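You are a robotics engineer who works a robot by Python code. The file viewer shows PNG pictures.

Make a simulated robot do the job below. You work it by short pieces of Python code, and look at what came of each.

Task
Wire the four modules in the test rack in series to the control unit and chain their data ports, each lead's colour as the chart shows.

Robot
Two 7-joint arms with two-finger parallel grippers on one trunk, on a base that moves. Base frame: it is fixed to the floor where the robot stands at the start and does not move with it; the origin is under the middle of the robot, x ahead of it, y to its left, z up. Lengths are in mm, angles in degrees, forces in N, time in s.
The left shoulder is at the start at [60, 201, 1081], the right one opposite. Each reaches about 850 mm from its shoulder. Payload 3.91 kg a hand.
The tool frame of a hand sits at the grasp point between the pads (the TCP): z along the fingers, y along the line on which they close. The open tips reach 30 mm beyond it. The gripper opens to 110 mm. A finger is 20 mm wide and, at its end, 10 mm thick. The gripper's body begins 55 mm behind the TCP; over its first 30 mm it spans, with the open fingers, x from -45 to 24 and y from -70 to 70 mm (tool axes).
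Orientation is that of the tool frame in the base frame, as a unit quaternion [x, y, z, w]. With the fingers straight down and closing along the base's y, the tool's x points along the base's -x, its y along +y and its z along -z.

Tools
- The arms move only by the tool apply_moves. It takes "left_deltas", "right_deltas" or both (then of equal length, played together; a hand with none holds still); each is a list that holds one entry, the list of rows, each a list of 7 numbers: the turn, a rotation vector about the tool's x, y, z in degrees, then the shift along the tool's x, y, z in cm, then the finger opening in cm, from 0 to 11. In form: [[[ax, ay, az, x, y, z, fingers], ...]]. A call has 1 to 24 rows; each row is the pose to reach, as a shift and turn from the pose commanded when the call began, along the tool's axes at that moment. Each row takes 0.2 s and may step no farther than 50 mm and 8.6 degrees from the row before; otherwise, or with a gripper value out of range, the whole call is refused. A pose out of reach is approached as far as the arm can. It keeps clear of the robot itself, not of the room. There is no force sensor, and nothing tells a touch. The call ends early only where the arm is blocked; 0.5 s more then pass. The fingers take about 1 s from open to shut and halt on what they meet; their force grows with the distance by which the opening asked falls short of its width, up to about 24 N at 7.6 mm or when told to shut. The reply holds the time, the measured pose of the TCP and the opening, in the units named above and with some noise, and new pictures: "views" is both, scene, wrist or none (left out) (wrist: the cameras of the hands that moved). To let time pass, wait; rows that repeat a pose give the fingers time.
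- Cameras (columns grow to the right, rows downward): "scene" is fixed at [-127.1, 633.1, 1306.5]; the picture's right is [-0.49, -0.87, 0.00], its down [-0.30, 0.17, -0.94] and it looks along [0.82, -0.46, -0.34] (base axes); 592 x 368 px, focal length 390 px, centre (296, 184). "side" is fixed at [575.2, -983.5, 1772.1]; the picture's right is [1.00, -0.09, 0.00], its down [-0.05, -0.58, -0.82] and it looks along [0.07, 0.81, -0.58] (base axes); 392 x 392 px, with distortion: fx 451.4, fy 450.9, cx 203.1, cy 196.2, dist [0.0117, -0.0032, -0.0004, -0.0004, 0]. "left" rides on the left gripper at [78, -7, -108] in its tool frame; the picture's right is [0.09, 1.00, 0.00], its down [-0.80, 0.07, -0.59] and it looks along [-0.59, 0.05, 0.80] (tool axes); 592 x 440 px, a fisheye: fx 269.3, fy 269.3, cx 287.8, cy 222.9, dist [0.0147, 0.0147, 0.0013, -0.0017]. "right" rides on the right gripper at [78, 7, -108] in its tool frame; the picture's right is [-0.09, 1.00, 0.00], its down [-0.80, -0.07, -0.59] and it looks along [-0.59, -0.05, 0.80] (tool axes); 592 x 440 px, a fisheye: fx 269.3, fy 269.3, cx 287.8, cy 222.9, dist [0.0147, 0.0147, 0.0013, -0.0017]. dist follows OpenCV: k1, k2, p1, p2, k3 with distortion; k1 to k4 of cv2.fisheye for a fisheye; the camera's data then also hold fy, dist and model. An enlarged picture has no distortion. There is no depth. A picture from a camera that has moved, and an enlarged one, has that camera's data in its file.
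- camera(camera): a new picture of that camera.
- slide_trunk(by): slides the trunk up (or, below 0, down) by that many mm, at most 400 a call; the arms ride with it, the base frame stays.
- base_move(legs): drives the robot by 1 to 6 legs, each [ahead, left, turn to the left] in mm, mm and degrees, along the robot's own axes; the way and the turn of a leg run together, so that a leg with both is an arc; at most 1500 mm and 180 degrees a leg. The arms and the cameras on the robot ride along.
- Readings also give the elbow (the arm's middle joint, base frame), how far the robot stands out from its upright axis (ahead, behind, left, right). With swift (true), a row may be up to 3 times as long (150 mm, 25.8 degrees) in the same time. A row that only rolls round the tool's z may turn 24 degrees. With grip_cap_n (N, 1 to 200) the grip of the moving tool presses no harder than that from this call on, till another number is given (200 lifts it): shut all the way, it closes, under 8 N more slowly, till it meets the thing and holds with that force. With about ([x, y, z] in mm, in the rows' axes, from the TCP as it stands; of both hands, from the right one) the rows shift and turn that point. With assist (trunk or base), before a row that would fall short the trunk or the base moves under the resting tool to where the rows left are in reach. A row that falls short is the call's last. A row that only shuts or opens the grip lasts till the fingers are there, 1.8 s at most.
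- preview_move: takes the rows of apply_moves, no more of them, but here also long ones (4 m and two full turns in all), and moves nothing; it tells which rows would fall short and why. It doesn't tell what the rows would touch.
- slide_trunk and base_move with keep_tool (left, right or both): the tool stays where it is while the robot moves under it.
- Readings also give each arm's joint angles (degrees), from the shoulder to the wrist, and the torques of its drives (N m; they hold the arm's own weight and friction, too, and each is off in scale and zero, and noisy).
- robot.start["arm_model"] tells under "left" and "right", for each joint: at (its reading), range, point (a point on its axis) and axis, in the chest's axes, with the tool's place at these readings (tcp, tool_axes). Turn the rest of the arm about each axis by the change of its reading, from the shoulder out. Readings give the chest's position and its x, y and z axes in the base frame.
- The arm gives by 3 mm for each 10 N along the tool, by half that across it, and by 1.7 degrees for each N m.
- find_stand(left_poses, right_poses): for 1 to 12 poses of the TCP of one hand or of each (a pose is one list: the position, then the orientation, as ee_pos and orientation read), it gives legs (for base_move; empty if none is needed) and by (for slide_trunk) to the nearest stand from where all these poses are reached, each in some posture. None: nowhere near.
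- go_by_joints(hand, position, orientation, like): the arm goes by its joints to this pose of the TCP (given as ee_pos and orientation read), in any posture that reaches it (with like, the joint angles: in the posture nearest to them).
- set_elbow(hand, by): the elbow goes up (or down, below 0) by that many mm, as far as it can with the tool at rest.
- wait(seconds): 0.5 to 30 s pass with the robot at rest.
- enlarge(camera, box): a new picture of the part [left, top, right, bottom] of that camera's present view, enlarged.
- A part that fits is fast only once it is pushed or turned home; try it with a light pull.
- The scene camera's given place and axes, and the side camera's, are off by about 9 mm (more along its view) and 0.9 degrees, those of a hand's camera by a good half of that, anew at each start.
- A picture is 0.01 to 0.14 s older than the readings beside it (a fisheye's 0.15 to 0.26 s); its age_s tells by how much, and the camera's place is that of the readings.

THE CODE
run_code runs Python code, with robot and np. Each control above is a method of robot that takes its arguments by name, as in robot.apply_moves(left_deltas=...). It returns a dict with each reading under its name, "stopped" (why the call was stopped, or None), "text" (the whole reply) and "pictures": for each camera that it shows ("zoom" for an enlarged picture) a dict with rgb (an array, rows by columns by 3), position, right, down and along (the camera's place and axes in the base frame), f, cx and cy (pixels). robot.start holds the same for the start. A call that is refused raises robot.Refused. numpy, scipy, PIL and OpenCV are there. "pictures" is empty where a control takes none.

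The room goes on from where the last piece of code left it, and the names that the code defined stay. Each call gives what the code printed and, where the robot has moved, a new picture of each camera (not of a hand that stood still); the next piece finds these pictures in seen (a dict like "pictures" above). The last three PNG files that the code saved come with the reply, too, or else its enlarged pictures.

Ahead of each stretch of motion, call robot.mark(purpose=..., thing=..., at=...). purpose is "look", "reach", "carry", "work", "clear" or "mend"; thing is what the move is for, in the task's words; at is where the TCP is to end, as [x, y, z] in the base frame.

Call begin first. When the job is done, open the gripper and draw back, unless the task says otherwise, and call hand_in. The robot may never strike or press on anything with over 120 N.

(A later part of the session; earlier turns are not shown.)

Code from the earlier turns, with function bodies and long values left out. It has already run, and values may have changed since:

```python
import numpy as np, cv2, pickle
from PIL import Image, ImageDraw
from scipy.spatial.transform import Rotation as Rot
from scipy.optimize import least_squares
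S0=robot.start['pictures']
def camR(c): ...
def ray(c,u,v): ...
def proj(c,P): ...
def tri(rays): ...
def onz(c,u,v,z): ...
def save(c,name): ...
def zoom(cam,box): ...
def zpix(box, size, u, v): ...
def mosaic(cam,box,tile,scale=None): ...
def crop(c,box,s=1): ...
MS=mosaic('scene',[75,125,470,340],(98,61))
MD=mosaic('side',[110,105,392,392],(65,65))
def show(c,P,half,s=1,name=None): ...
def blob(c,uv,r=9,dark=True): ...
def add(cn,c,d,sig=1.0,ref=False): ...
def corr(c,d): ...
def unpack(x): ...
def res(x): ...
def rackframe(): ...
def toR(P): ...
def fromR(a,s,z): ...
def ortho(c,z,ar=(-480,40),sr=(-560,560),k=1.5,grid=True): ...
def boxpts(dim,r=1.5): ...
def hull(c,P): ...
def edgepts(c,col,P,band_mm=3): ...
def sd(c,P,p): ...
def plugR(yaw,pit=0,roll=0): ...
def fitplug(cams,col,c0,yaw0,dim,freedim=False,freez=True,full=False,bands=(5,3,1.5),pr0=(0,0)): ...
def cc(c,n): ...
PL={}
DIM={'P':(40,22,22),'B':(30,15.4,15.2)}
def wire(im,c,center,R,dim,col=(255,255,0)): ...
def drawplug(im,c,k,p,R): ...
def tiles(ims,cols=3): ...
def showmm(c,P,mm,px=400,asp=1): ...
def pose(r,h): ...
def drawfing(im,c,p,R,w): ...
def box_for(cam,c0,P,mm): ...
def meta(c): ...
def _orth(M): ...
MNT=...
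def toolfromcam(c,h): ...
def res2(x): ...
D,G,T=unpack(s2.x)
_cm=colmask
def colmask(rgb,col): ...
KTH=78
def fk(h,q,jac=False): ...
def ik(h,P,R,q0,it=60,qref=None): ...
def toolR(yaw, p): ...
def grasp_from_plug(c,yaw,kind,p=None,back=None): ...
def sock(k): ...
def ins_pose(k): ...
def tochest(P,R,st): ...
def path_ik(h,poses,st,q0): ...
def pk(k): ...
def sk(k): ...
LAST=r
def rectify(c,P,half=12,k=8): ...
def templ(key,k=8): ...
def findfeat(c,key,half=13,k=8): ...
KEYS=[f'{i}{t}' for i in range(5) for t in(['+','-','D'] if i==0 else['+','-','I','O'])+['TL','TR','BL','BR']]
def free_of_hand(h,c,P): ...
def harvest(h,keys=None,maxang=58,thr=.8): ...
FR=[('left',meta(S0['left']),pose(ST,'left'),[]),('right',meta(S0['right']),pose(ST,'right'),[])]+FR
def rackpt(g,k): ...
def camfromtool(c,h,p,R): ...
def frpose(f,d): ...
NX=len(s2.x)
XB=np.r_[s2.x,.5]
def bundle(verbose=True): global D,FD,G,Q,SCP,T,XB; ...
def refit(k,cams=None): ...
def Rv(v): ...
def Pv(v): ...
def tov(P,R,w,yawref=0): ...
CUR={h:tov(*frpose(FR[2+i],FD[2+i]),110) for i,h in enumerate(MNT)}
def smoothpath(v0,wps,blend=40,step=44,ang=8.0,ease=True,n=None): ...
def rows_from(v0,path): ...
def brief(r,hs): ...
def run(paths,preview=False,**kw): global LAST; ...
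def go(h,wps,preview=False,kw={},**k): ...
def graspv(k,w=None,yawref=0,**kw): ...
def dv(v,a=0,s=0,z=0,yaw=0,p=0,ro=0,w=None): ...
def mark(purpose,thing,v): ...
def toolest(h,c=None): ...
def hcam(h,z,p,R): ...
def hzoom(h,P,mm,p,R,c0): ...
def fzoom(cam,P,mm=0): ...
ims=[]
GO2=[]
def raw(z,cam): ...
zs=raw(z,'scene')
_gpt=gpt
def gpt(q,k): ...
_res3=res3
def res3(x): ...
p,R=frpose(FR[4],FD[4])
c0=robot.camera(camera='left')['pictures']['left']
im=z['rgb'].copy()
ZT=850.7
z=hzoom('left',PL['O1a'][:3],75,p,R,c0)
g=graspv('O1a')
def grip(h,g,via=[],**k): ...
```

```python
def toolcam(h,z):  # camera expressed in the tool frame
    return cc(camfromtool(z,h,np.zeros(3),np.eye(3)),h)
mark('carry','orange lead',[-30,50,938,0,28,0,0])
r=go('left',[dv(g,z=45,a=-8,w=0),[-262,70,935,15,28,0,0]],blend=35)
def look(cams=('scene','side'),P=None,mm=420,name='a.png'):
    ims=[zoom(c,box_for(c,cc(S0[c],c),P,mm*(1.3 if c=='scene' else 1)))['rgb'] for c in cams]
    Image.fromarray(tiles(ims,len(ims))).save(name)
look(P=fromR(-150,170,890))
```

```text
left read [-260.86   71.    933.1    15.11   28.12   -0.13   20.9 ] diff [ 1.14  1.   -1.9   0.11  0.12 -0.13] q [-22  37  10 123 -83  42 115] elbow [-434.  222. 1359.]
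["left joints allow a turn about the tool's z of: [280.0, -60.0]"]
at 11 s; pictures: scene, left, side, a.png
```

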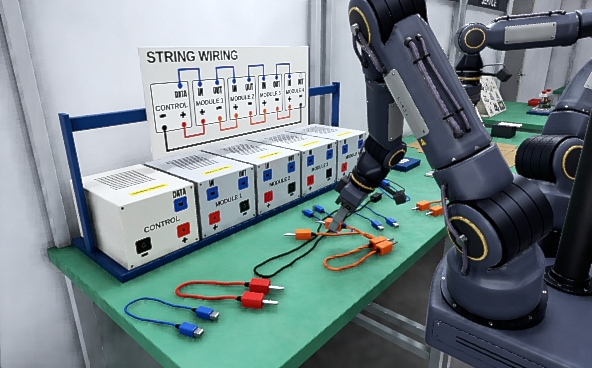

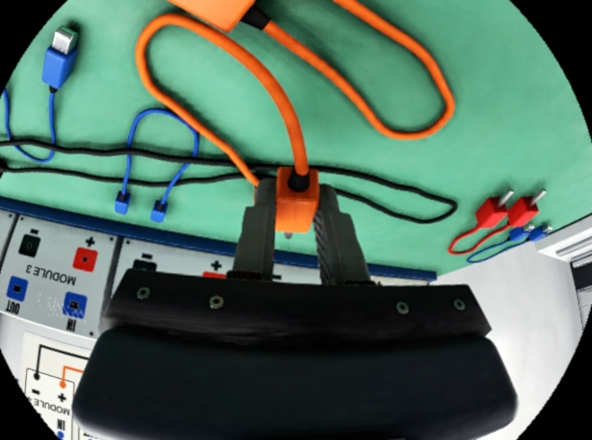

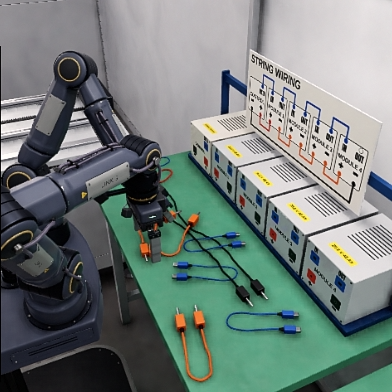

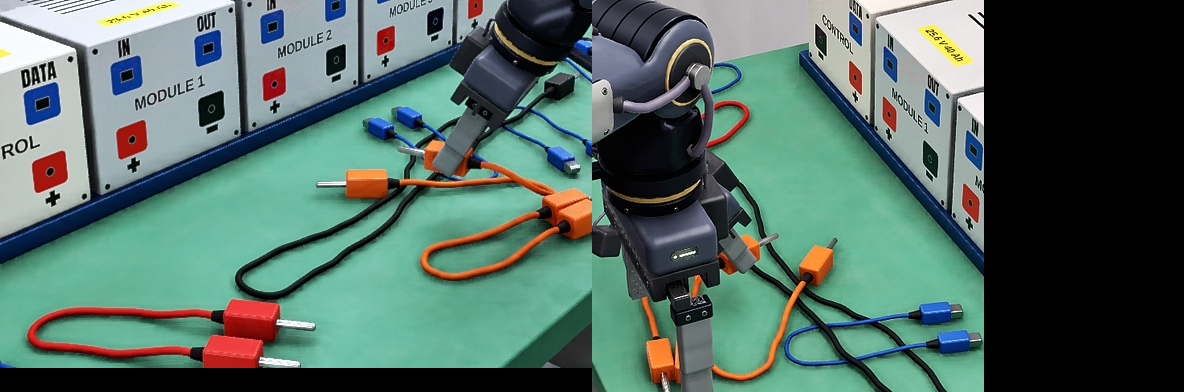

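```python
def fmos(cam,pts,margin=8):
    uv=proj(cc(S0[cam],cam),pts);W,H={'scene':(592,368),'side':(392,392)}[cam];tl=(98,61) if cam=='scene' else (65,65)
    b=np.r_[np.maximum(uv.min(0)-margin,0),np.minimum(uv.max(0)+margin,[W,H])]
    b[2]=max(b[0]+1,b[2]-tl[0]*.1);b[3]=max(b[1]+1,b[3]-tl[1]*.1)
    return cc(mosaic(cam,b,tl),cam)
def area(ar,sr,zr=(850,900)):return np.array([fromR(a,s_,z) for a in ar for s_ in sr for z in zr])
def fit1(c,w=1100):
    s_=min(1,w/max(c['rgb'].shape[:2]));d=dict(c);d['rgb']=cv2.resize(c['rgb'],None,fx=s_,fy=s_,interpolation=cv2.INTER_AREA)
    d['f']=c['f']*s_;d['cx']=(c['cx']+.5)*s_-.5;d['cy']=(c['cy']+.5)*s_-.5;return d
m1=fmos('scene',area((-350,-60),(-60,200)));save(fit1(m1),'a.png')
p,R,c0=toolest('left');lc=hcam('left',c0,p,R)
Image.fromarray(np.hstack([ortho(lc,857,(-400,0),(-150,350),1.2),ortho(m1,857,(-400,0),(-150,350),1.2)])).save('b.png')
```

```text
at 11 s; pictures: a.png, b.png
```

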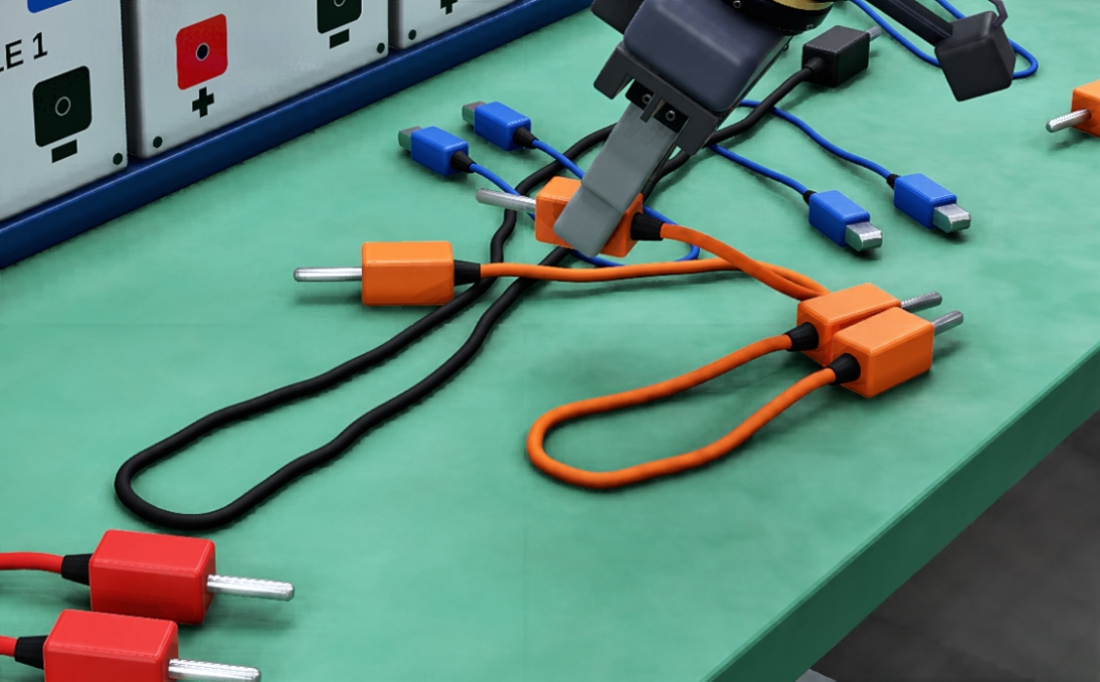

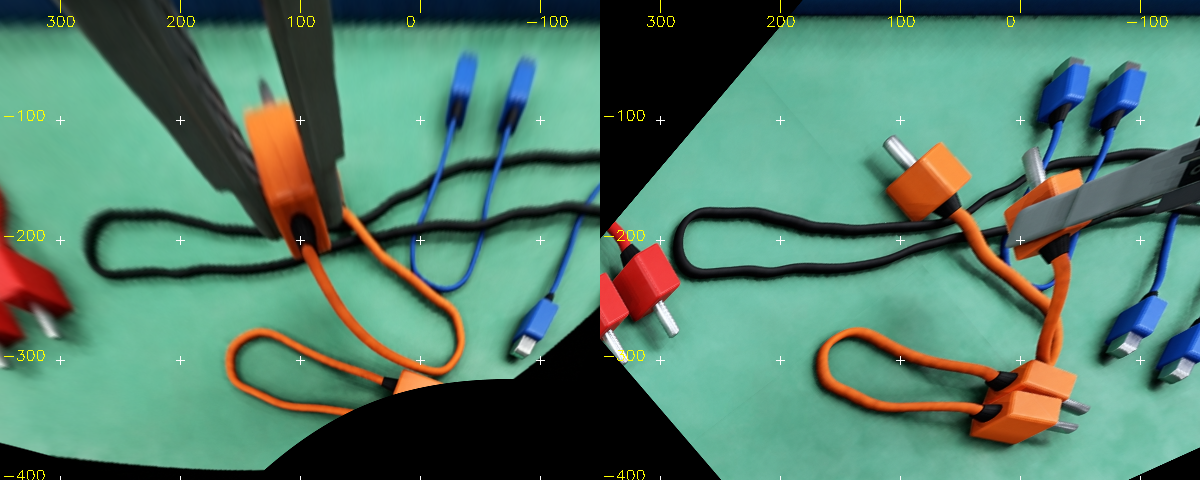

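```python
def nominal_inhand(kind,**kw):
    c=np.array([0,0,ZT+(7.6 if kind=='B' else 11)]);P,R=grasp_from_plug(c,0,kind,**kw);return R.T@(c-P),R.T
LEN={'P':(20,29.5),'B':(15,12)} # half body, pin length
def kindof(sk_):return 'B' if sk_[1] in'IOD' else 'P'
def sockv(key,gap,inh=None):
    kind=kindof(key);ci,Ri=inh or nominal_inhand(kind);n,l=rackframe()
    c=sock(key)-n*(sum(LEN[kind])+gap);R=plugR(G[3])@Ri.T
    return tov(c-R@ci,R,0)
INH={'left':nominal_inhand('P')}
v=sockv('1-',14);print(v)
mark('carry','orange lead',v)
r=go('left',[[-215,170,935,-3,28,0,0],dv(v,a=-45,s=8),v],blend=50,step=36)
look(P=fromR(-110,130,890))
```

```text
[-77.29 139.98 937.99   0.    28.     0.     0.  ]
left read [-78.54 139.85 938.3    0.1   28.17  -0.27  20.9 ] diff [-1.24 -0.13  0.31  0.1   0.17 -0.27] q [  0  45  12  92 -65  32  56] elbow [-387.  278. 1305.]
["left joints allow a turn about the tool's z of: [230.0, -210.0]"]
at 13 s; pictures: scene, left, side, a.png
```

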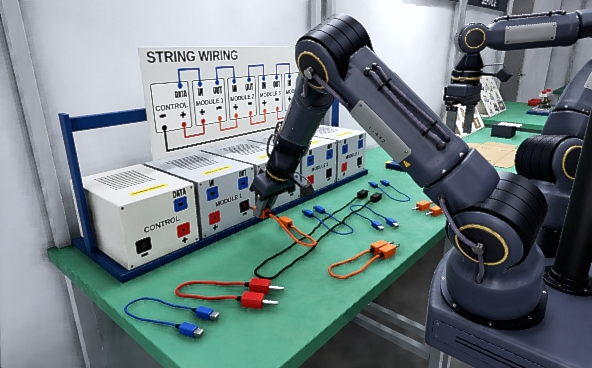

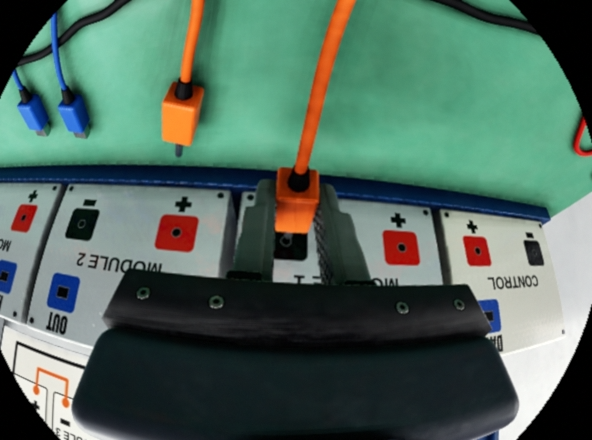

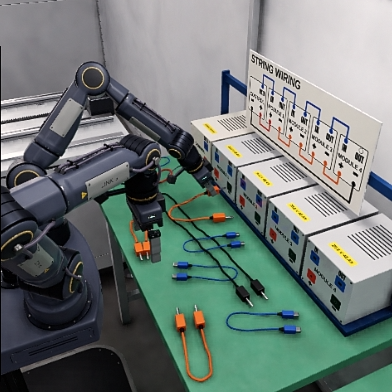

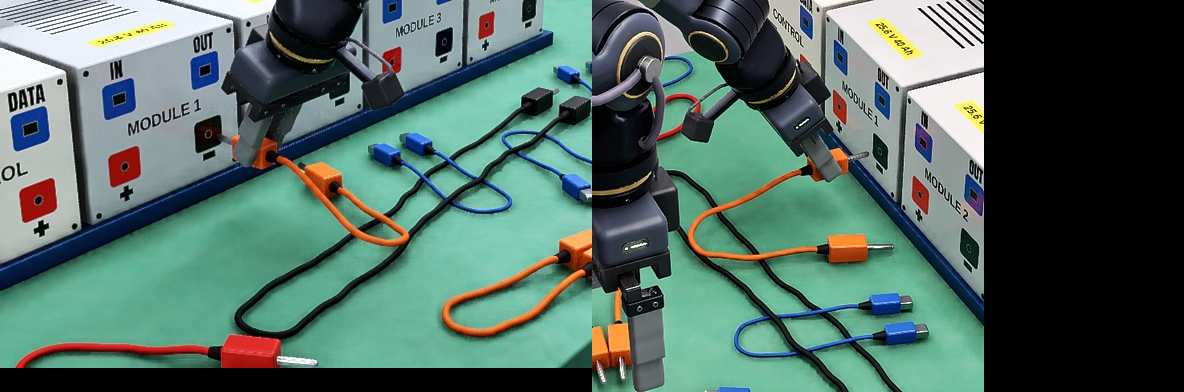

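```python
def locate(h,maxn=12,verbose=True):
    p,R,c0=toolest(h);hc=hcam(h,c0,p,R);cand=[]
    for key in KEYS:
        P=rackpt(G,key);d=P-hc['position'];ds=np.linalg.norm(d);d/=ds
        dt=R.T@d
        if np.degrees(np.arccos(d@hc['along']))<52 and np.degrees(np.arctan2(-dt[0],dt[2]))<47 and d@rackframe()[0]>.3:cand.append((ds,key))
    ob=[]
    for ds,key in sorted(cand)[:maxn]:
        P=rackpt(G,key)
        try:z=zoom(h,box_for(h,hc,P,40))
        except Exception:continue
        uv,sc_,im=findfeat(hcam(h,z,p,R),key,half=13 if key[1] in'IOD' else 10)
        if sc_>.82:ob.append((key,meta(z),uv,z['f']/((P-z['position'])@z['along'])))
    def tp(x):return p+x[:3],Rot.from_rotvec(np.radians(x[3:])).as_matrix()@R
    def f(x):return np.concatenate([(proj(hcam(h,z,*tp(x)),rackpt(G,key))[0]-uv)/(k*.15) for key,z,uv,k in ob]+[x/np.array([1,1,1,.12,.12,.12])])
    s=least_squares(f,np.zeros(6),loss='soft_l1');p2,R2=tp(s.x)
    if verbose:print('locate',[o[0] for o in ob],'shift',(tov(p2,R2,0,CUR[h][3])-CUR[h])[:6],'rms',round(float(np.sqrt((s.fun**2).mean())),2))
    return p2,R2,c0,ob
def fit6(cams,col,c0,R0,sig_p,sig_r,bands=(3,2,1.2),wts=None,Rprior=None,tips=[]):
    dim=DIM['B' if col=='B' else 'P'];B=boxpts(dim);x=np.zeros(6);Rp=R0 if Rprior is None else Rprior
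    ps=lambda x:(c0+Rp@x[:3],R0@Rot.from_rotvec(np.radians(x[3:])).as_matrix())
    pts=lambda x:B@ps(x)[1].T+ps(x)[0]
    wts=wts or[1]*len(cams);L=sum(LEN['B' if col=='B' else 'P'])
    for b in bands:
        E=[edgepts(c,col,pts(x),b) for c in cams]
        def f(y):
            P=pts(y);sc_=b/6;r=[]
            for c,e,w in zip(cams,E,wts):
                if len(e):d=sd(c,P,e);r.append(w*np.sign(d)*np.sqrt(np.log1p((d/sc_)**2))*.35)
            for c,uv in tips:
                cp,Rr=ps(y);tp_=cp+Rr[:,0]*L;r.append((proj(c,tp_)[0]-uv)*np.linalg.norm(tp_-c['position'])/c['f']/.15)
            return np.concatenate(r+[y[:3]/sig_p,y[3:]/sig_r])
        s=least_squares(f,x,diff_step=None,x_scale=1.0);x=s.x
    P=pts(x);return *ps(x),x,[(len(e),round(float(np.median(np.abs(sd(c,P,e)))),2)) if len(e) else 0 for c,e in zip(cams,E)]
def drawpin(im,c,col,p,R):
    if col=='B':wire(im,c,p+R[:,0]*21,R,(12,12,8),(255,0,255))
    else:
        t=np.radians(np.arange(0,360,20));P=np.array([p+R@[x,3*np.cos(a),3*np.sin(a)] for a in t for x in(20,49.5)])
        uv,_=hull(c,P);cv2.polylines(im,[(uv*16).astype(np.int32)],True,(255,0,255),1,cv2.LINE_AA,4)
    wire(im,c,p,R,DIM['B' if col=='B' else 'P'])
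def report(key,c,R):
    L=sum(LEN[kindof(key)]);tip=c+R[:,0]*L;e=toR(tip)-toR(sock(key));y,pi,ro=Rot.from_matrix(plugR(G[3]).T@R).as_euler('ZYX',degrees=True)
    print(f'{key}: tip a,s,z {e}  yaw {y:.2f} nose-down {pi:.2f} roll {ro:.2f}');return e
HELD={}
def measure(h,col,key,use=('scene','side'),px=430,loose=1):
    p,R,c0,ob=locate(h);ci,Ri=INH[h];c=p+R@ci;Rp=R@Ri;mid=c+Rp[:,0]*12
    cams=[hzoom(h,c+Rp[:,0]*8,62,p,R,c0)]+[fzoom(n,mid) for n in use]
    c,Rp,x,q=fit6(cams,col,c,Rp,np.array([2,.5,2.])*loose,np.array([.7,3,.7])*loose,bands=(4,2.5,1.5,1))
    print('fit',x,q);e=report(key,c,Rp)
    HELD[h]=dict(p=p,R=R,c=c,Rp=Rp,cams=cams,col=col,ob=ob);INH[h]=(R.T@(c-p),R.T@Rp)
    showheld(h,key,px);return e
def showheld(h,key,px=430):
    H=HELD[h];ims=[];c,Rp=H['c'],H['Rp'];H['views']=[]
    for i,z in enumerate(H['cams']):
        w=showmm(z,c+Rp[:,0]*(14 if H['col']=='B' else 22),(52 if i==0 else 80) if H['col']=='B' else(62 if i==0 else 105),px);im=w['rgb'].copy();drawpin(im,w,H['col'],c,Rp);H['views'].append(w)
        cv2.drawMarker(im,tuple(proj(w,sock(key))[0].round().astype(int)),(0,255,255),0,9);ims.append(im[:px-4,:px-4])
    Image.fromarray(tiles(ims)).save('a.png')
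e=measure('left','O','1-')
```

```text
locate ['2+', '1BR', '2BL', '1+', '1BL', '2-', '0BR', '0+', '2BR', '3BL', '0-'] shift [ 0.88  0.46  0.35  0.09  0.18 -0.21] rms 0.45
fit [-0.91 -0.43  0.62 -0.92  0.85 -0.64] [(152, 0.28), (179, 0.19), (263, 0.32)]
1-: tip a,s,z [-13.97  -0.51   0.43]  yaw -0.56 nose-down 0.67 roll -1.13
at 13 s; pictures: a.png
```

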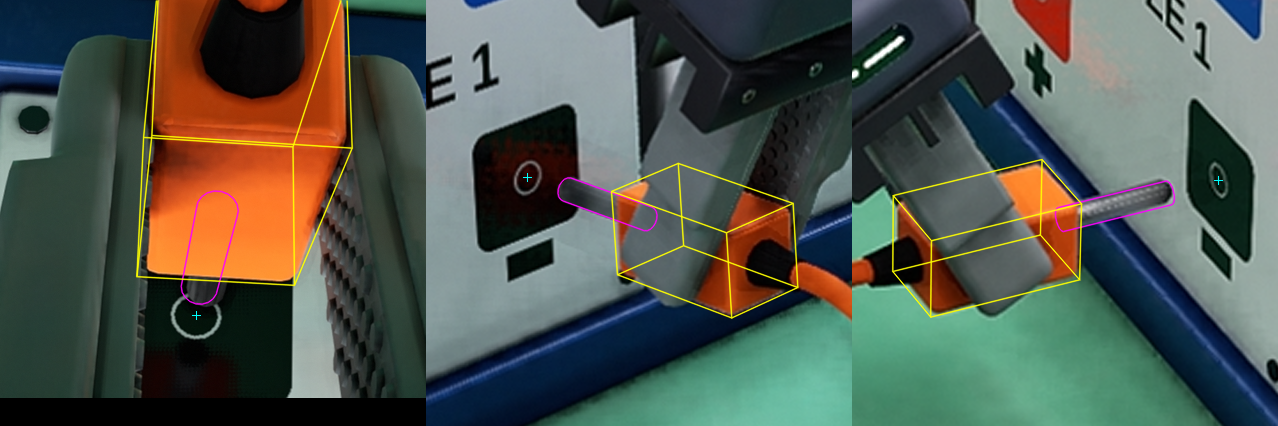

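```python
def aim(h,key,gap,ds=0,dz=0,gain=.6):
    H=HELD[h];L=sum(LEN[kindof(key)]);n,l=rackframe()
    tip_t=H['R'].T@(H['c']+H['Rp'][:,0]*L-H['p'])
    Rt=plugR(G[3])
    if kindof(key)=='B':
        if (Rt.T@H['Rp'])[2,2]<0:Rt=Rt@np.diag([1,-1,-1.])
        rv=Rot.from_matrix(Rt@H['Rp'].T).as_rotvec()
    else:
        rv=np.cross(H['Rp'][:,0],n);rv=rv/np.linalg.norm(rv)*np.arcsin(np.linalg.norm(rv))
    an=np.degrees(np.linalg.norm(rv));g_=max(gain,1-.5/max(an,1e-3))
    R=Rot.from_rotvec(rv*g_).as_matrix()@H['R']
    return tov(sock(key)-n*gap+l*ds+np.array([0,0,dz])-R@tip_t,R,0)
def insert(h,key,over=1.5,ds=0,dz=0,step=9,**kw):
    H=HELD[h];CUR[h]=tov(H['p'],H['R'],0);pin=LEN[kindof(key)][1]
    a,b=aim(h,key,5,ds,dz),aim(h,key,-pin-over,ds,dz)
    pa=np.vstack([smoothpath(CUR[h],[a],step=12,ang=4,ease=False),smoothpath(a,[dv(a,a=8)],step=4,ease=False),smoothpath(dv(a,a=8),[b],step=step)])
    mark('work',NAME[H['col']],b);return run({h:pa},**kw)
NAME={'O':'orange lead','R':'red lead','K':'black lead','B':'blue lead'}
r=insert('left','1-',ds=-.2)
e=measure('left','O','1-')
```

```text
left read [-36.16 140.57 938.3    0.42  27.89   0.06  20.9 ] diff [-4.56  0.18  0.83 -0.   -0.69  0.27] q [  2  51  15  81 -62  37  49] elbow [-360.  281. 1278.]
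["left joints allow a turn about the tool's z of: [220.0, -200.0]"]
locate ['2+', '1BR', '2BL', '1+', '1BL', '2-', '0BR', '0+', '2BR'] shift [-3.71 -0.64 -0.29  0.01 -0.57  0.29] rms 0.39
fit [ 0.5   0.28  0.33 -0.05 -0.47  0.54] [(158, 0.24), (184, 0.29), (277, 0.21)]
1-: tip a,s,z [27.58  0.02 -0.2 ]  yaw 0.33 nose-down 0.38 roll -0.89
at 16 s; pictures: scene, left, side, a.png
```

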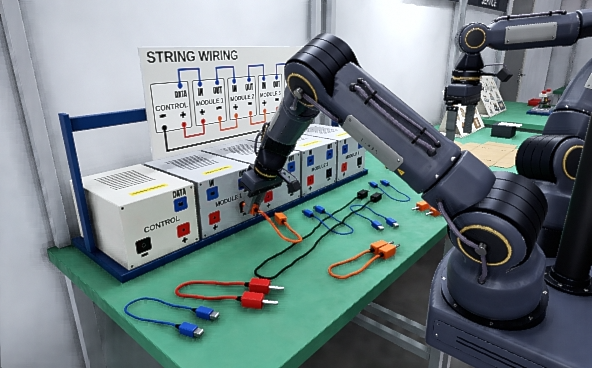

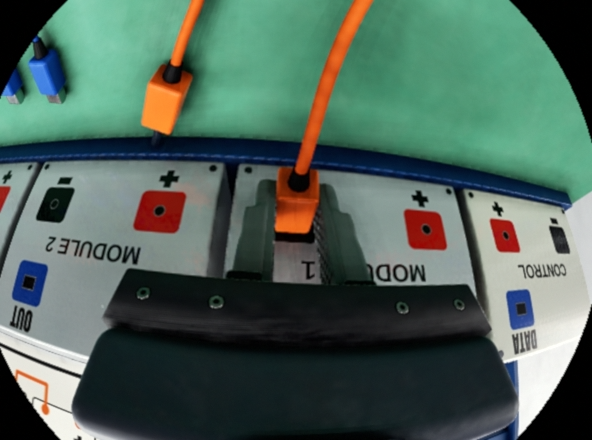

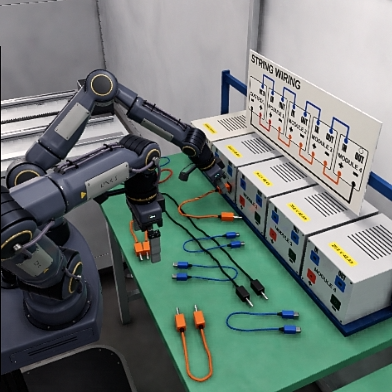

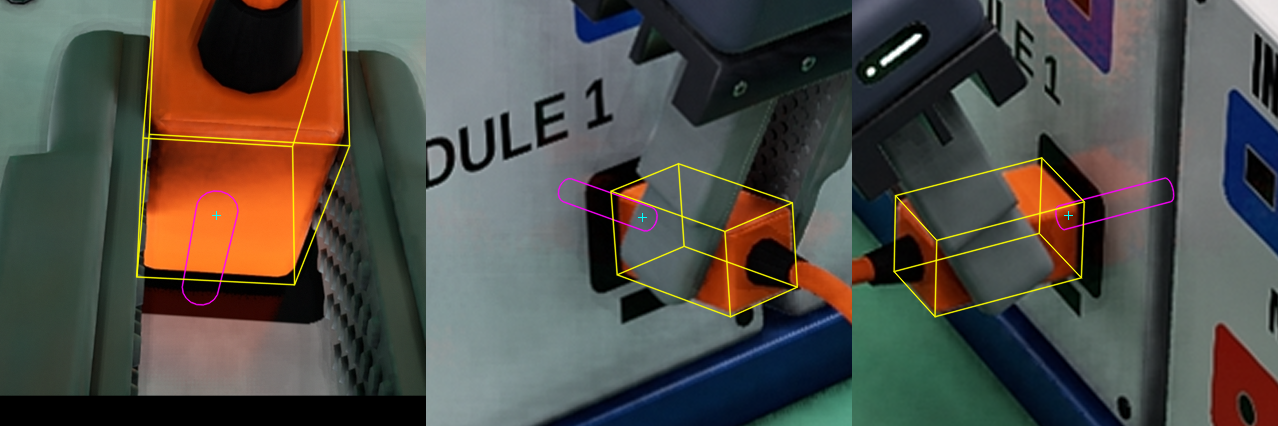

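```python
print(LAST['left_joint torques'])
r=run({'left':np.array([dv(CUR['left'],a=1.5),dv(CUR['left'],a=3)])})
print(LAST['left_joint torques'])
e=measure('left','O','1-')
```

```text
[-5.26, -18.36, 3.7, -9.57, -1.33, -1.58, -0.01]
left read [-34.02 140.32 937.     0.53  27.77   0.05  20.9 ] diff [-5.42 -0.06 -0.47  0.11 -0.81  0.26] q [  2  51  16  80 -62  38  48] elbow [-359.  281. 1277.]
["left joints allow a turn about the tool's z of: [220.0, -200.0]"]
[-6.58, -19.19, 3.94, -9.93, -1.52, -1.96, 0.07]
locate ['2+', '1BR', '2BL', '1+', '1BL', '2-', '0BR', '0+'] shift [-5.3  -0.58 -0.18 -0.02 -0.67  0.29] rms 0.48
fit [ 0.48  0.03 -0.01  0.52  0.46  0.57] [(153, 0.46), (185, 0.24), (198, 0.15)]
1-: tip a,s,z [29.43  0.58 -0.63]  yaw 0.87 nose-down 0.95 roll -0.36
at 17 s; pictures: scene, side, a.png
```

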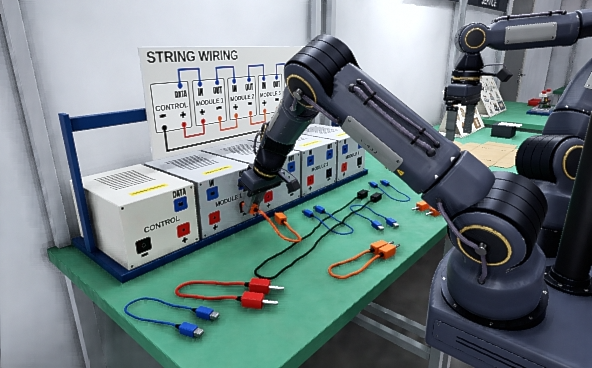

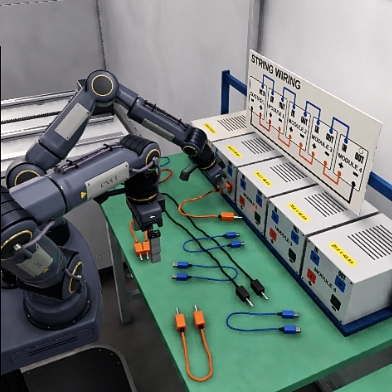

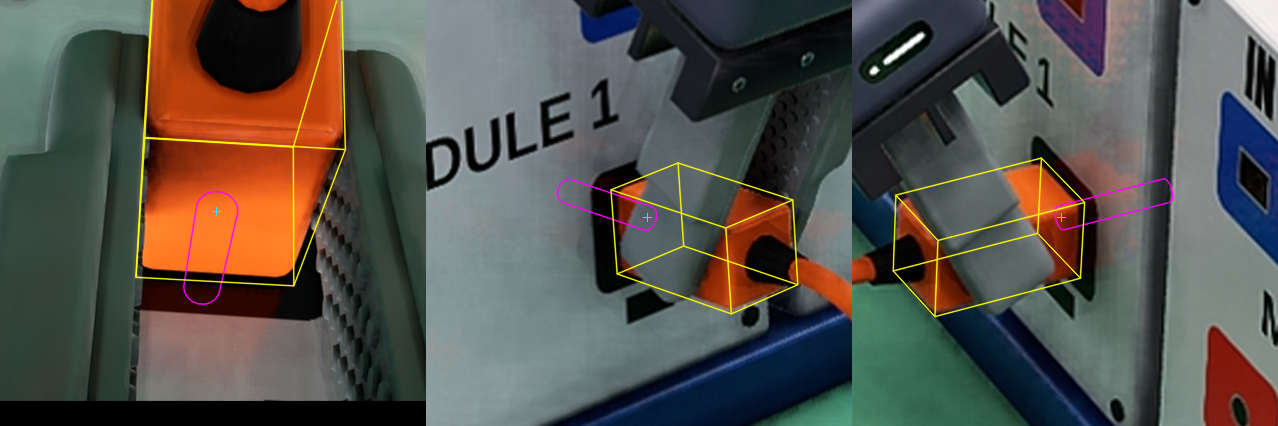

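```python
v=CUR['left'].copy()
r=run({'left':np.array([dv(v,a=2),dv(v,a=2),dv(v,a=2),dv(v,a=-3),dv(v,a=-7.5)])})
print(LAST['left_joint torques'])
e=measure('left','O','1-')
```

```text
left read [-34.42 140.68 936.2    0.27  28.56  -0.14  20.9 ] diff [ 1.68  0.3  -1.27 -0.15 -0.02  0.07] q [  2  50  15  82 -63  36  49] elbow [-362.  281. 1284.]
["left joints allow a turn about the tool's z of: [220.0, -210.0]"]
[-6.5, -17.1, 3.57, -3.89, -0.14, 0.06, 0.08]
locate ['2+', '1BR', '2BL', '1+', '1BL', '2-', '0BR', '0+', '2BR'] shift [ 3.51 -0.5  -0.46 -0.05 -0.31  0.22] rms 0.78
fit [-0.71  0.04 -0.12  0.05 -0.3   0.08] [(157, 0.3), (173, 0.22), (192, 0.16)]
1-: tip a,s,z [30.16  0.7  -0.38]  yaw 0.93 nose-down 0.30 roll -0.38
at 18 s; pictures: scene, side, a.png
```

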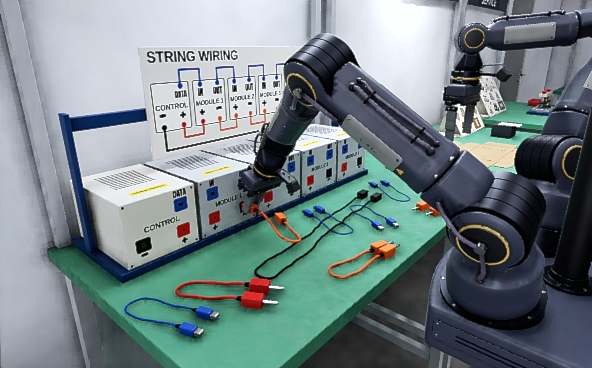

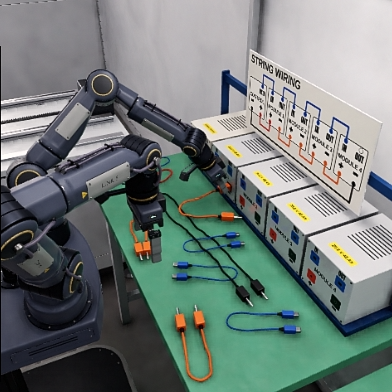

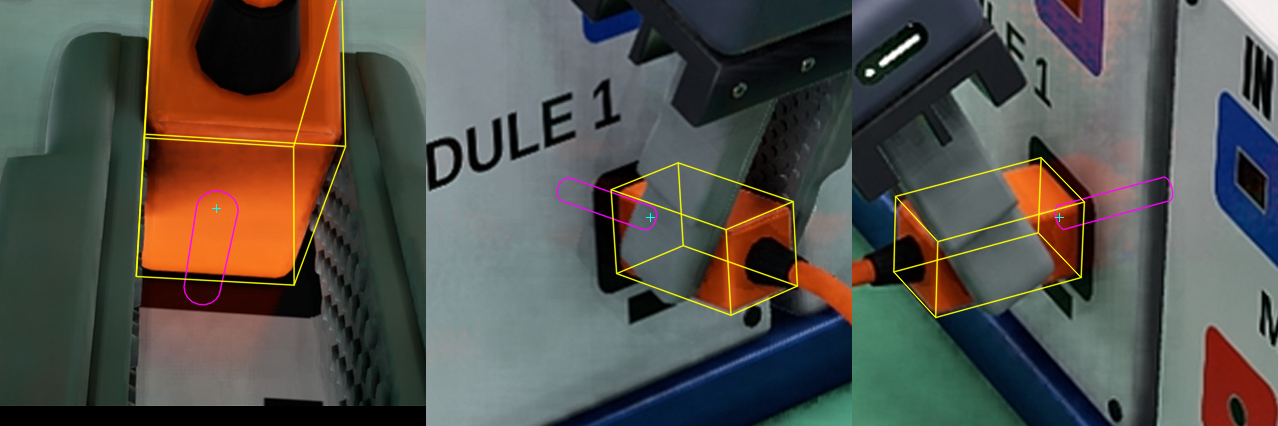

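```python
def free_fit(col,guess,cams,n=(1,0,0),sig_r=(25,15,20),starts=None,bands=(7,4,2.5,1.5,1)):
    c=fromR(*guess[:3]);best=None
    for st in starts or[(0,0,0)]:
        R0=plugR(guess[3]+G[3]+st[0],(guess[4] if len(guess)>4 else 0)+st[1],(guess[5] if len(guess)>5 else 0)+st[2])
        c1,R1,x,q=fit6(cams,col,c,R0,np.array([15,15,15.]),np.array(sig_r,float),bands=bands)
        sc_=np.mean([a[1] if a else 1 for a in q])
        if best is None or sc_<best[0]:best=(sc_,c1,R1,q)
    _,c1,R1,q=best;print('plug at',toR(c1),'yaw,nose-down,roll',Rot.from_matrix(plugR(G[3]).T@R1).as_euler('ZYX',degrees=True),q)
    ims=[]
    for z in cams:
        w=showmm(z,c1+R1[:,0]*8,80 if col=='B' else 110,400);im=w['rgb'].copy();drawpin(im,w,col,c1,R1);ims.append(im[:396,:396])
    Image.fromarray(tiles(ims,len(ims))).save('a.png');return c1,R1
H=HELD['left'];c0=robot.camera(camera='left')['pictures']['left'];hc=hcam('left',c0,H['p'],H['R'])
sdc=cc(robot.camera(camera='side')['pictures']['side'],'side')
P,e=tri([ray(hc,167,100),ray(sdc,227,216)]);print(toR(P),e)
cams=[hzoom('left',P,90,H['p'],H['R'],c0),fzoom('side',P),fzoom('scene',P)]
c2,R2=free_fit('O',[*toR(P),-15],cams,starts=[(0,0,0),(0,0,20),(0,0,-20)])
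```

```text
[-49.39  56.16 864.41] [0.3124094094609496, 0.31240940946087786]
plug at [-49.64  53.39 863.38] yaw,nose-down,roll [-26.46   2.19   2.11] [(160, 0.13), (160, 0.25), (211, 0.19)]
at 18 s; pictures: a.png
```

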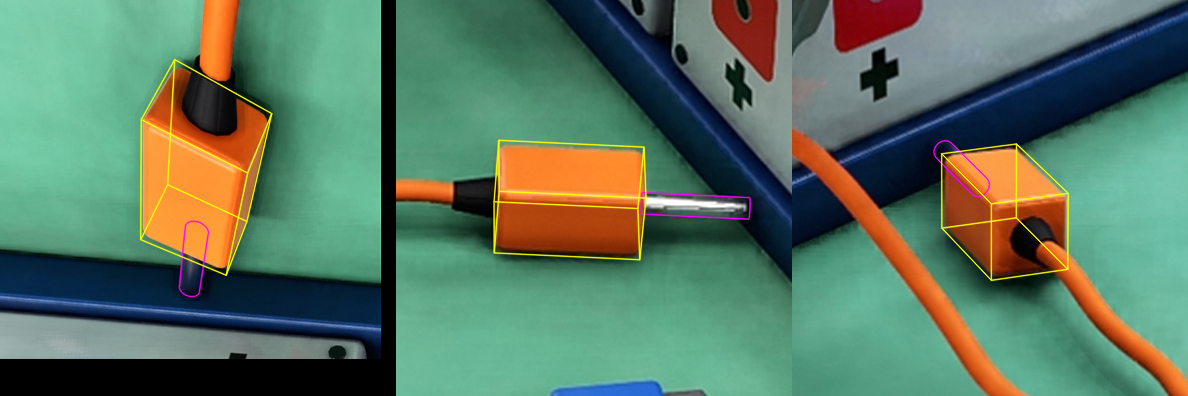

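```python
def release(h,w,up=38,back=8):
    H=HELD[h];v=tov(H['p'],H['R'],0);v[3:6]=CUR[h][3:6];v[1:3]=CUR[h][1:3]
    o=dv(v,w=w);return np.array([v,o]),o,dv(o,a=-back,z=up)
def setplug(k,c,R,flat=True):
    y=np.degrees(np.arctan2(R[1,0],R[0,0]));PL[k][:3]=c;PL[k][3]=y
    if flat:PL[k][2]=ZT+(7.6 if k[0]=='B' else 11)
setplug('O1b',c2,R2);g=graspv('O1b');print(g)
pre,o,u=release('left',38)
pa=np.vstack([pre,smoothpath(o,[u,dv(g,z=75,a=-6,s=6),dv(g,z=25),g],blend=22,step=32),[dv(g,w=0)]])
mark('reach','orange lead',g)
r=run({'left':pa})
```

```text
[-61.99  59.53 883.88 -26.46  28.     0.    38.  ]
left read [-61.92  61.19 884.4  -26.63  27.93   0.02  20.9 ] diff [ 0.07  1.66  0.52 -0.17 -0.07  0.02] q [  4  58  22  84 -64  29  29] elbow [-337.  281. 1246.]
["left joints allow a turn about the tool's z of: [200.0, -240.0]"]
at 22 s; pictures: scene, left, side
```

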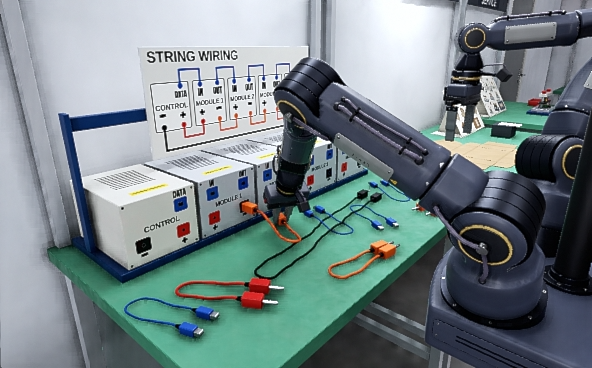

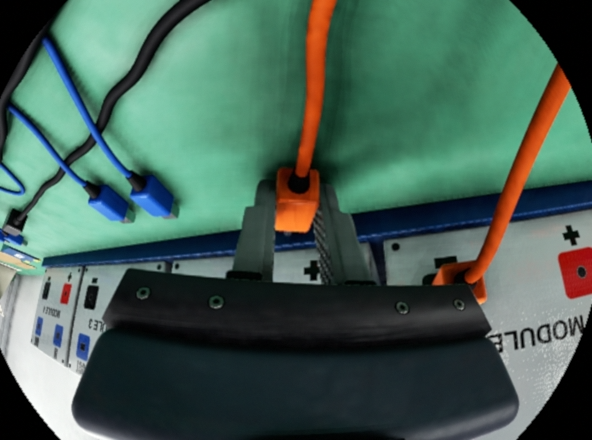

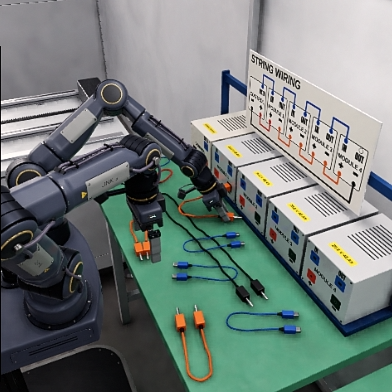

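```python
def colmask(rgb,col):
    f=rgb.astype(np.float32);r,g,b=f[...,0],f[...,1],f[...,2];m=f.max(2)+6
    if col=='O': return np.minimum(((r-b)/m-0.22)*4,((r-g)/m-0.03)*8)
    if col=='K': return (KTH-f.max(2))/30
    return _cm(rgb,col)
INH['left']=nominal_inhand('P');v=sockv('2+',12)
mark('carry','orange lead',v)
r=go('left',[dv(g,a=-15,z=12,yaw=4,w=0),v],blend=15,step=25)
e=measure('left','O','2+')
```

```text
left read [-76.09  51.12 938.7    0.01  28.05  -0.11  20.9 ] diff [-0.8   1.14  0.71  0.01  0.05 -0.11] q [-12  51  10  86 -64  37  63] elbow [-366.  221. 1299.]
["left joints allow a turn about the tool's z of: [240.0, -200.0]"]
locate ['2+', '2-', '1BR', '2BR', '3BL', '3+'] shift [ 0.33  0.59 -1.47 -0.89 -0.02 -0.14] rms 1.86
fit [-1.41 -0.17  3.21 -1.19  3.43  0.08] [(155, 0.34), (182, 0.11), (270, 0.21)]
2+: tip a,s,z [-13.19  -0.55  -1.25]  yaw -0.86 nose-down 3.46 roll -1.32
at 23 s; pictures: scene, left, side, a.png
```

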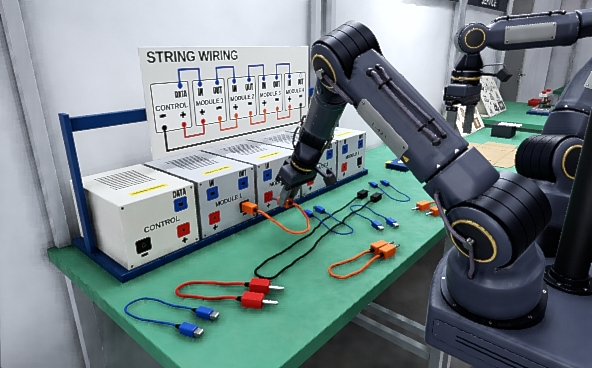

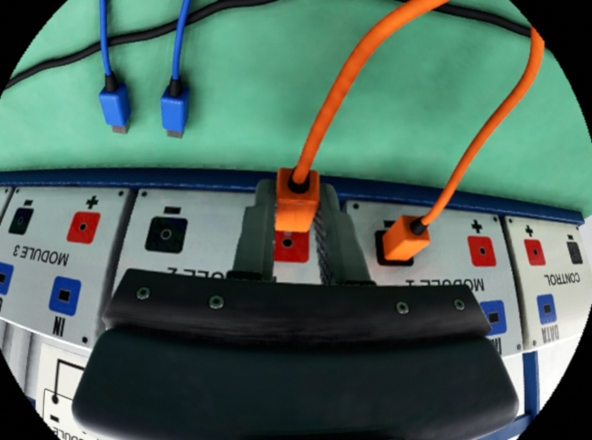

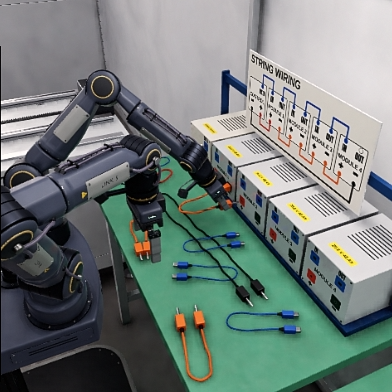

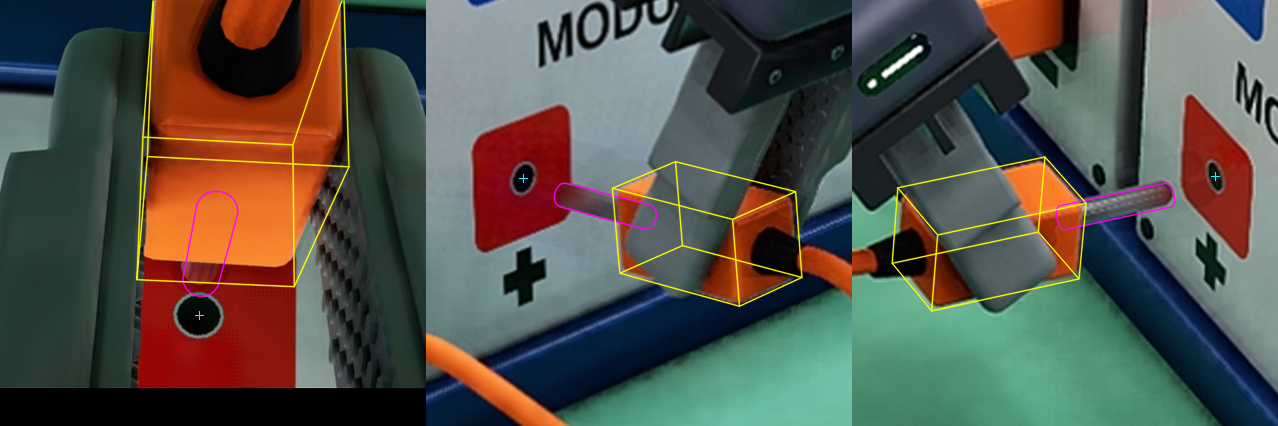

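```python
def colmask(rgb,col):
    f=rgb.astype(np.float32);r,g,b=f[...,0],f[...,1],f[...,2];m=f.max(2)+6
    if col=='O': return np.minimum(np.minimum(((r-b)/m-0.22)*4,((r-g)/m-0.03)*8),((g-b)/m-0.085)*10)
    if col=='K': return (KTH-f.max(2))/30
    return _cm(rgb,col)
H=HELD['left'];p,R,c0=toolest('left');ims=[]
for key in['2+','2-','1BR','2BR','3BL','3+','1+','1BL','0+','0BR','2BL','3-']:
    P=rackpt(G,key);z=hzoom('left',P,40,p,R,c0);uv,sc_,im=findfeat(z,key,half=10)
    if uv is not None:
        o,d=ray(z,*uv);n,l=rackframe();X=o+d*((P-o)@n)/(d@n);print(key,round(sc_,2),(toR(X)-toR(P))[1:],z['position']-hcam('left',c0,p,R)['position'])
    ims.append(im)
Image.fromarray(tiles(ims,6)).save('a.png')
print(tov(*toolfromcam(c0,'left'),0)-CUR['left'],c0['age_s'])
```

```text
2+ 0.94 [1.48 1.45] [0. 0. 0.]
2- 0.92 [1.49 1.86] [0. 0. 0.]
1BR 0.91 [2.35 0.64] [0. 0. 0.]
2BR 0.93 [1.97 2.23] [0. 0. 0.]
3BL 0.94 [2.55 2.52] [0. 0. 0.]
3+ 0.98 [3.16 2.32] [0. 0. 0.]
0+ 0.39 [-4.24 -3.57] [0. 0. 0.]
3- 0.25 [ 1.97 -3.15] [0. 0. 0.]
[-1.51  1.43  0.31 -0.01 -0.07 -0.11  0.  ] 0.224
at 23 s; pictures: a.png
```

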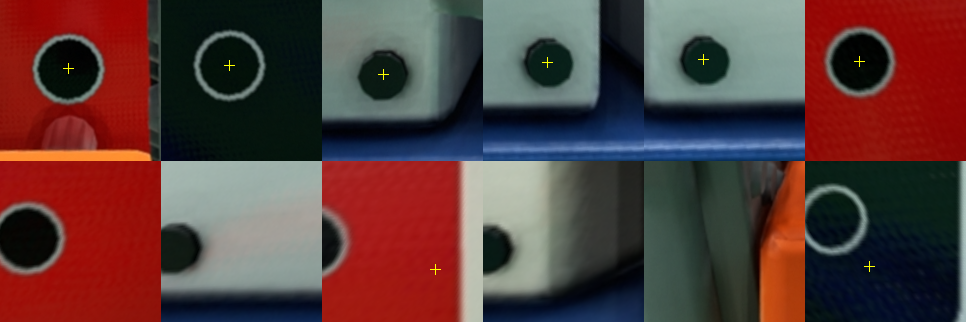

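```python
def settle():
    global LAST
    LAST=robot.wait(seconds=0.5)
settle()
INH['left']=nominal_inhand('P')
e=measure('left','O','2+')
```

```text
locate ['2+', '2-', '1BR', '2BR', '3BL', '3+', '1+', '1BL', '0BR', '0+'] shift [ 0.46  0.12  0.89 -0.05 -0.03 -0.13] rms 0.3
fit [-1.51 -0.5   0.99 -0.44  3.94 -1.08] [(154, 0.17), (190, 0.16), (267, 0.3)]
2+: tip a,s,z [-13.19  -1.43  -1.55]  yaw -1.16 nose-down 3.97 roll -0.61
at 23 s; pictures: scene, side, a.png
```

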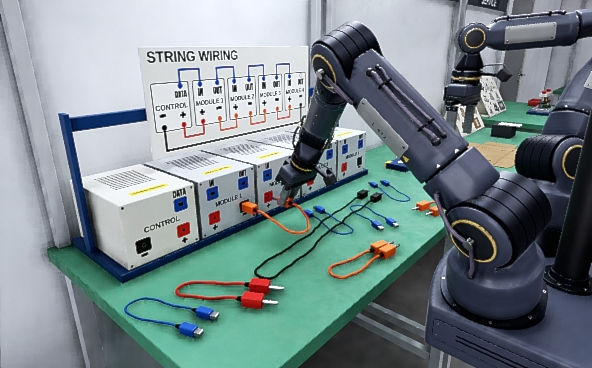

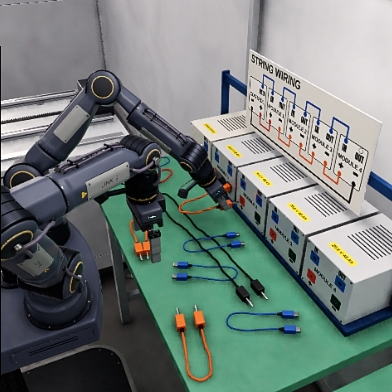

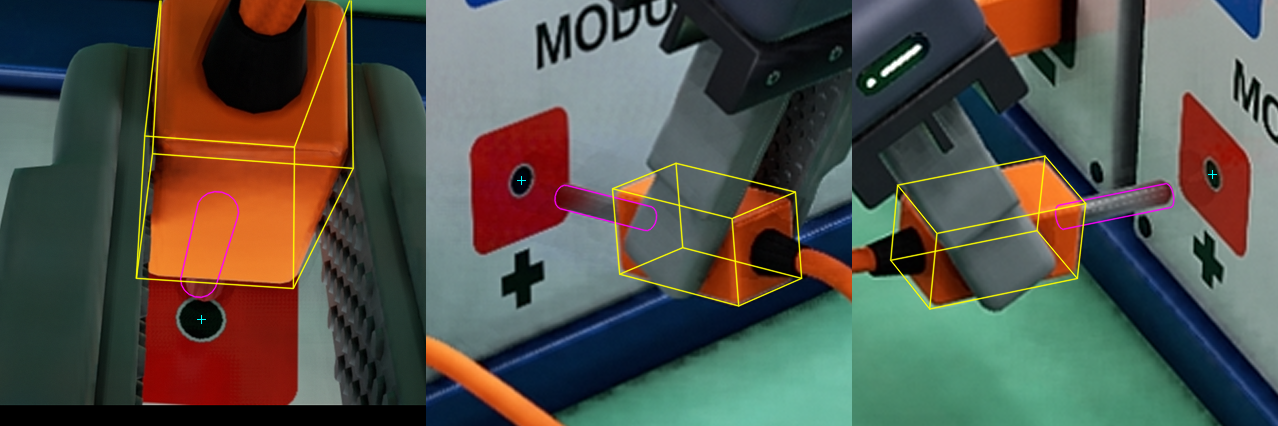

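```python
r=insert('left','2+',over=7.5,ds=-.2);print(LAST['left_joint torques']);settle()
e=measure('left','O','2+')
```

```text
left read [-35.44  50.01 936.3    0.96  30.83   0.23  20.9 ] diff [-9.4  -0.21 -0.33  0.01 -0.63  0.38] q [-11  56  10  77 -65  38  61] elbow [-343.  212. 1276.]
["left joints allow a turn about the tool's z of: [230.0, -190.0]"]
[-4.87, -17.69, 2.45, -10.79, -1.74, -1.9, -0.03]
locate ['2-', '2BL', '1BR', '2BR', '3BL', '3+', '1+', '1BL', '0BR'] shift [-7.48 -0.71 -0.18 -0.   -0.64  0.43] rms 0.47
fit [-0.06  0.26  0.17 -0.47 -0.08  0.45] [(159, 0.24), (200, 0.18), (242, 0.18)]
2+: tip a,s,z [29.23 -0.11 -0.66]  yaw 0.31 nose-down 1.05 roll -0.61
at 26 s; pictures: scene, left, side, a.png
```

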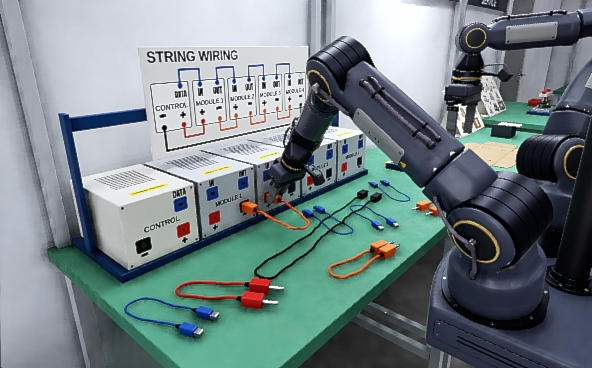

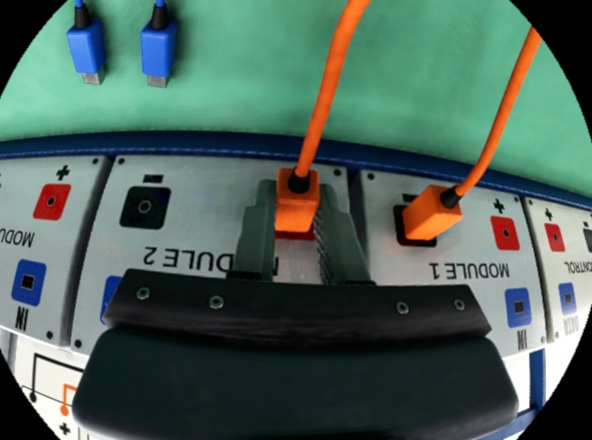

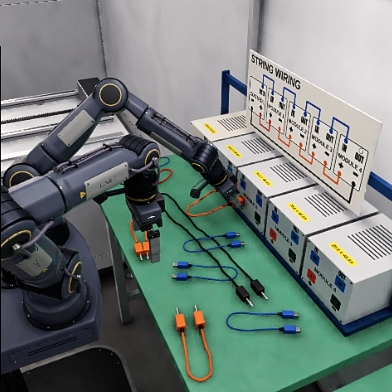

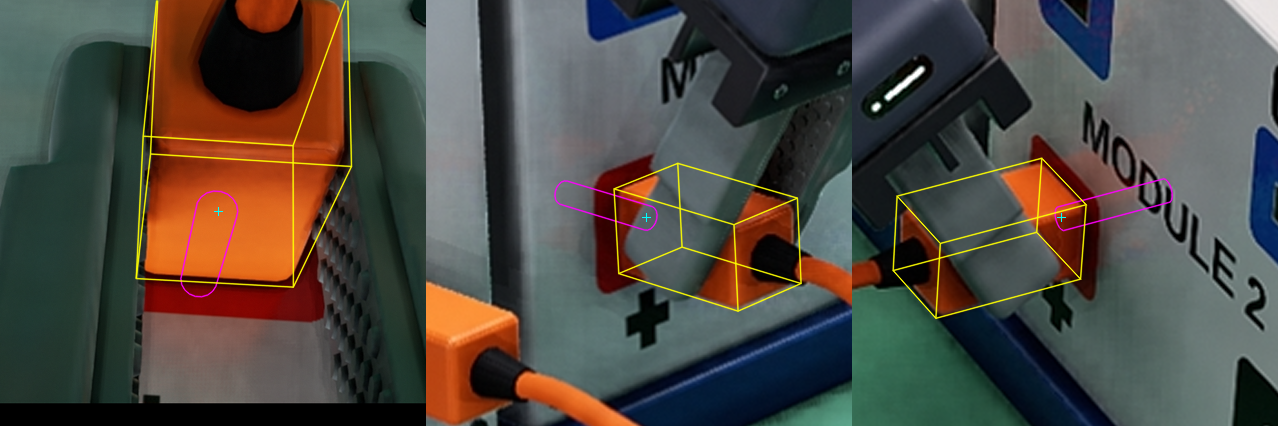

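```python
def seated(key,col,cams=None,use=('scene','side'),extra=[]):
    n,l=rackframe();hb=LEN[kindof(key)][0];c=sock(key)-n*hb
    cams=(cams or[fzoom(u,c) for u in use])+extra
    c1,R1,x,q=fit6(cams,col,c,plugR(G[3]),np.array([3,.3,.3]),np.array([1.5 if col=='B' else 8,1,1]),bands=(3,2,1.2,.8))
    print(key,'face gap',round(-(toR(c1)[0]+hb),2),x[1:],q);ims=[]
    for z in cams:
        w=showmm(z,c1,60 if col=='B' else 75,400);im=w['rgb'].copy();wire(im,w,c1,R1,DIM['B' if col=='B' else 'P']);ims.append(im[:396,:396])
    return ims
H=HELD['left'];c0=robot.camera(camera='left')['pictures']['left']
ims=seated('1-','O',use=('scene',));ims=seated('1-','O',use=('scene',),extra=[hzoom('left',sock('1-')-20*rackframe()[0],60,H['p'],H['R'],c0)])
seated('2+','O',use=('scene',));seated('2+','O',use=('side',))
Image.fromarray(tiles(ims,2)).save('a.png')
def force(h,r=None):
    r=r or LAST;q=np.array(r[h+'_joint angles']);return np.array(r[h+'_joint torques'])
```

```text
1- face gap 0.05 [-0.03 -0.02 -0.1   0.26 -0.6 ] [(174, 0.14)]
1- face gap -0.13 [-0.04 -0.03 -0.85  0.5  -0.41] [(176, 0.12), (155, 0.23)]
2+ face gap 0.32 [-0.21  0.27 -0.08  0.83 -1.16] [(184, 0.13)]
2+ face gap -0.09 [-0.04 -0.08 -2.84  0.79  0.33] [(228, 0.12)]
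at 26 s; pictures: a.png
```

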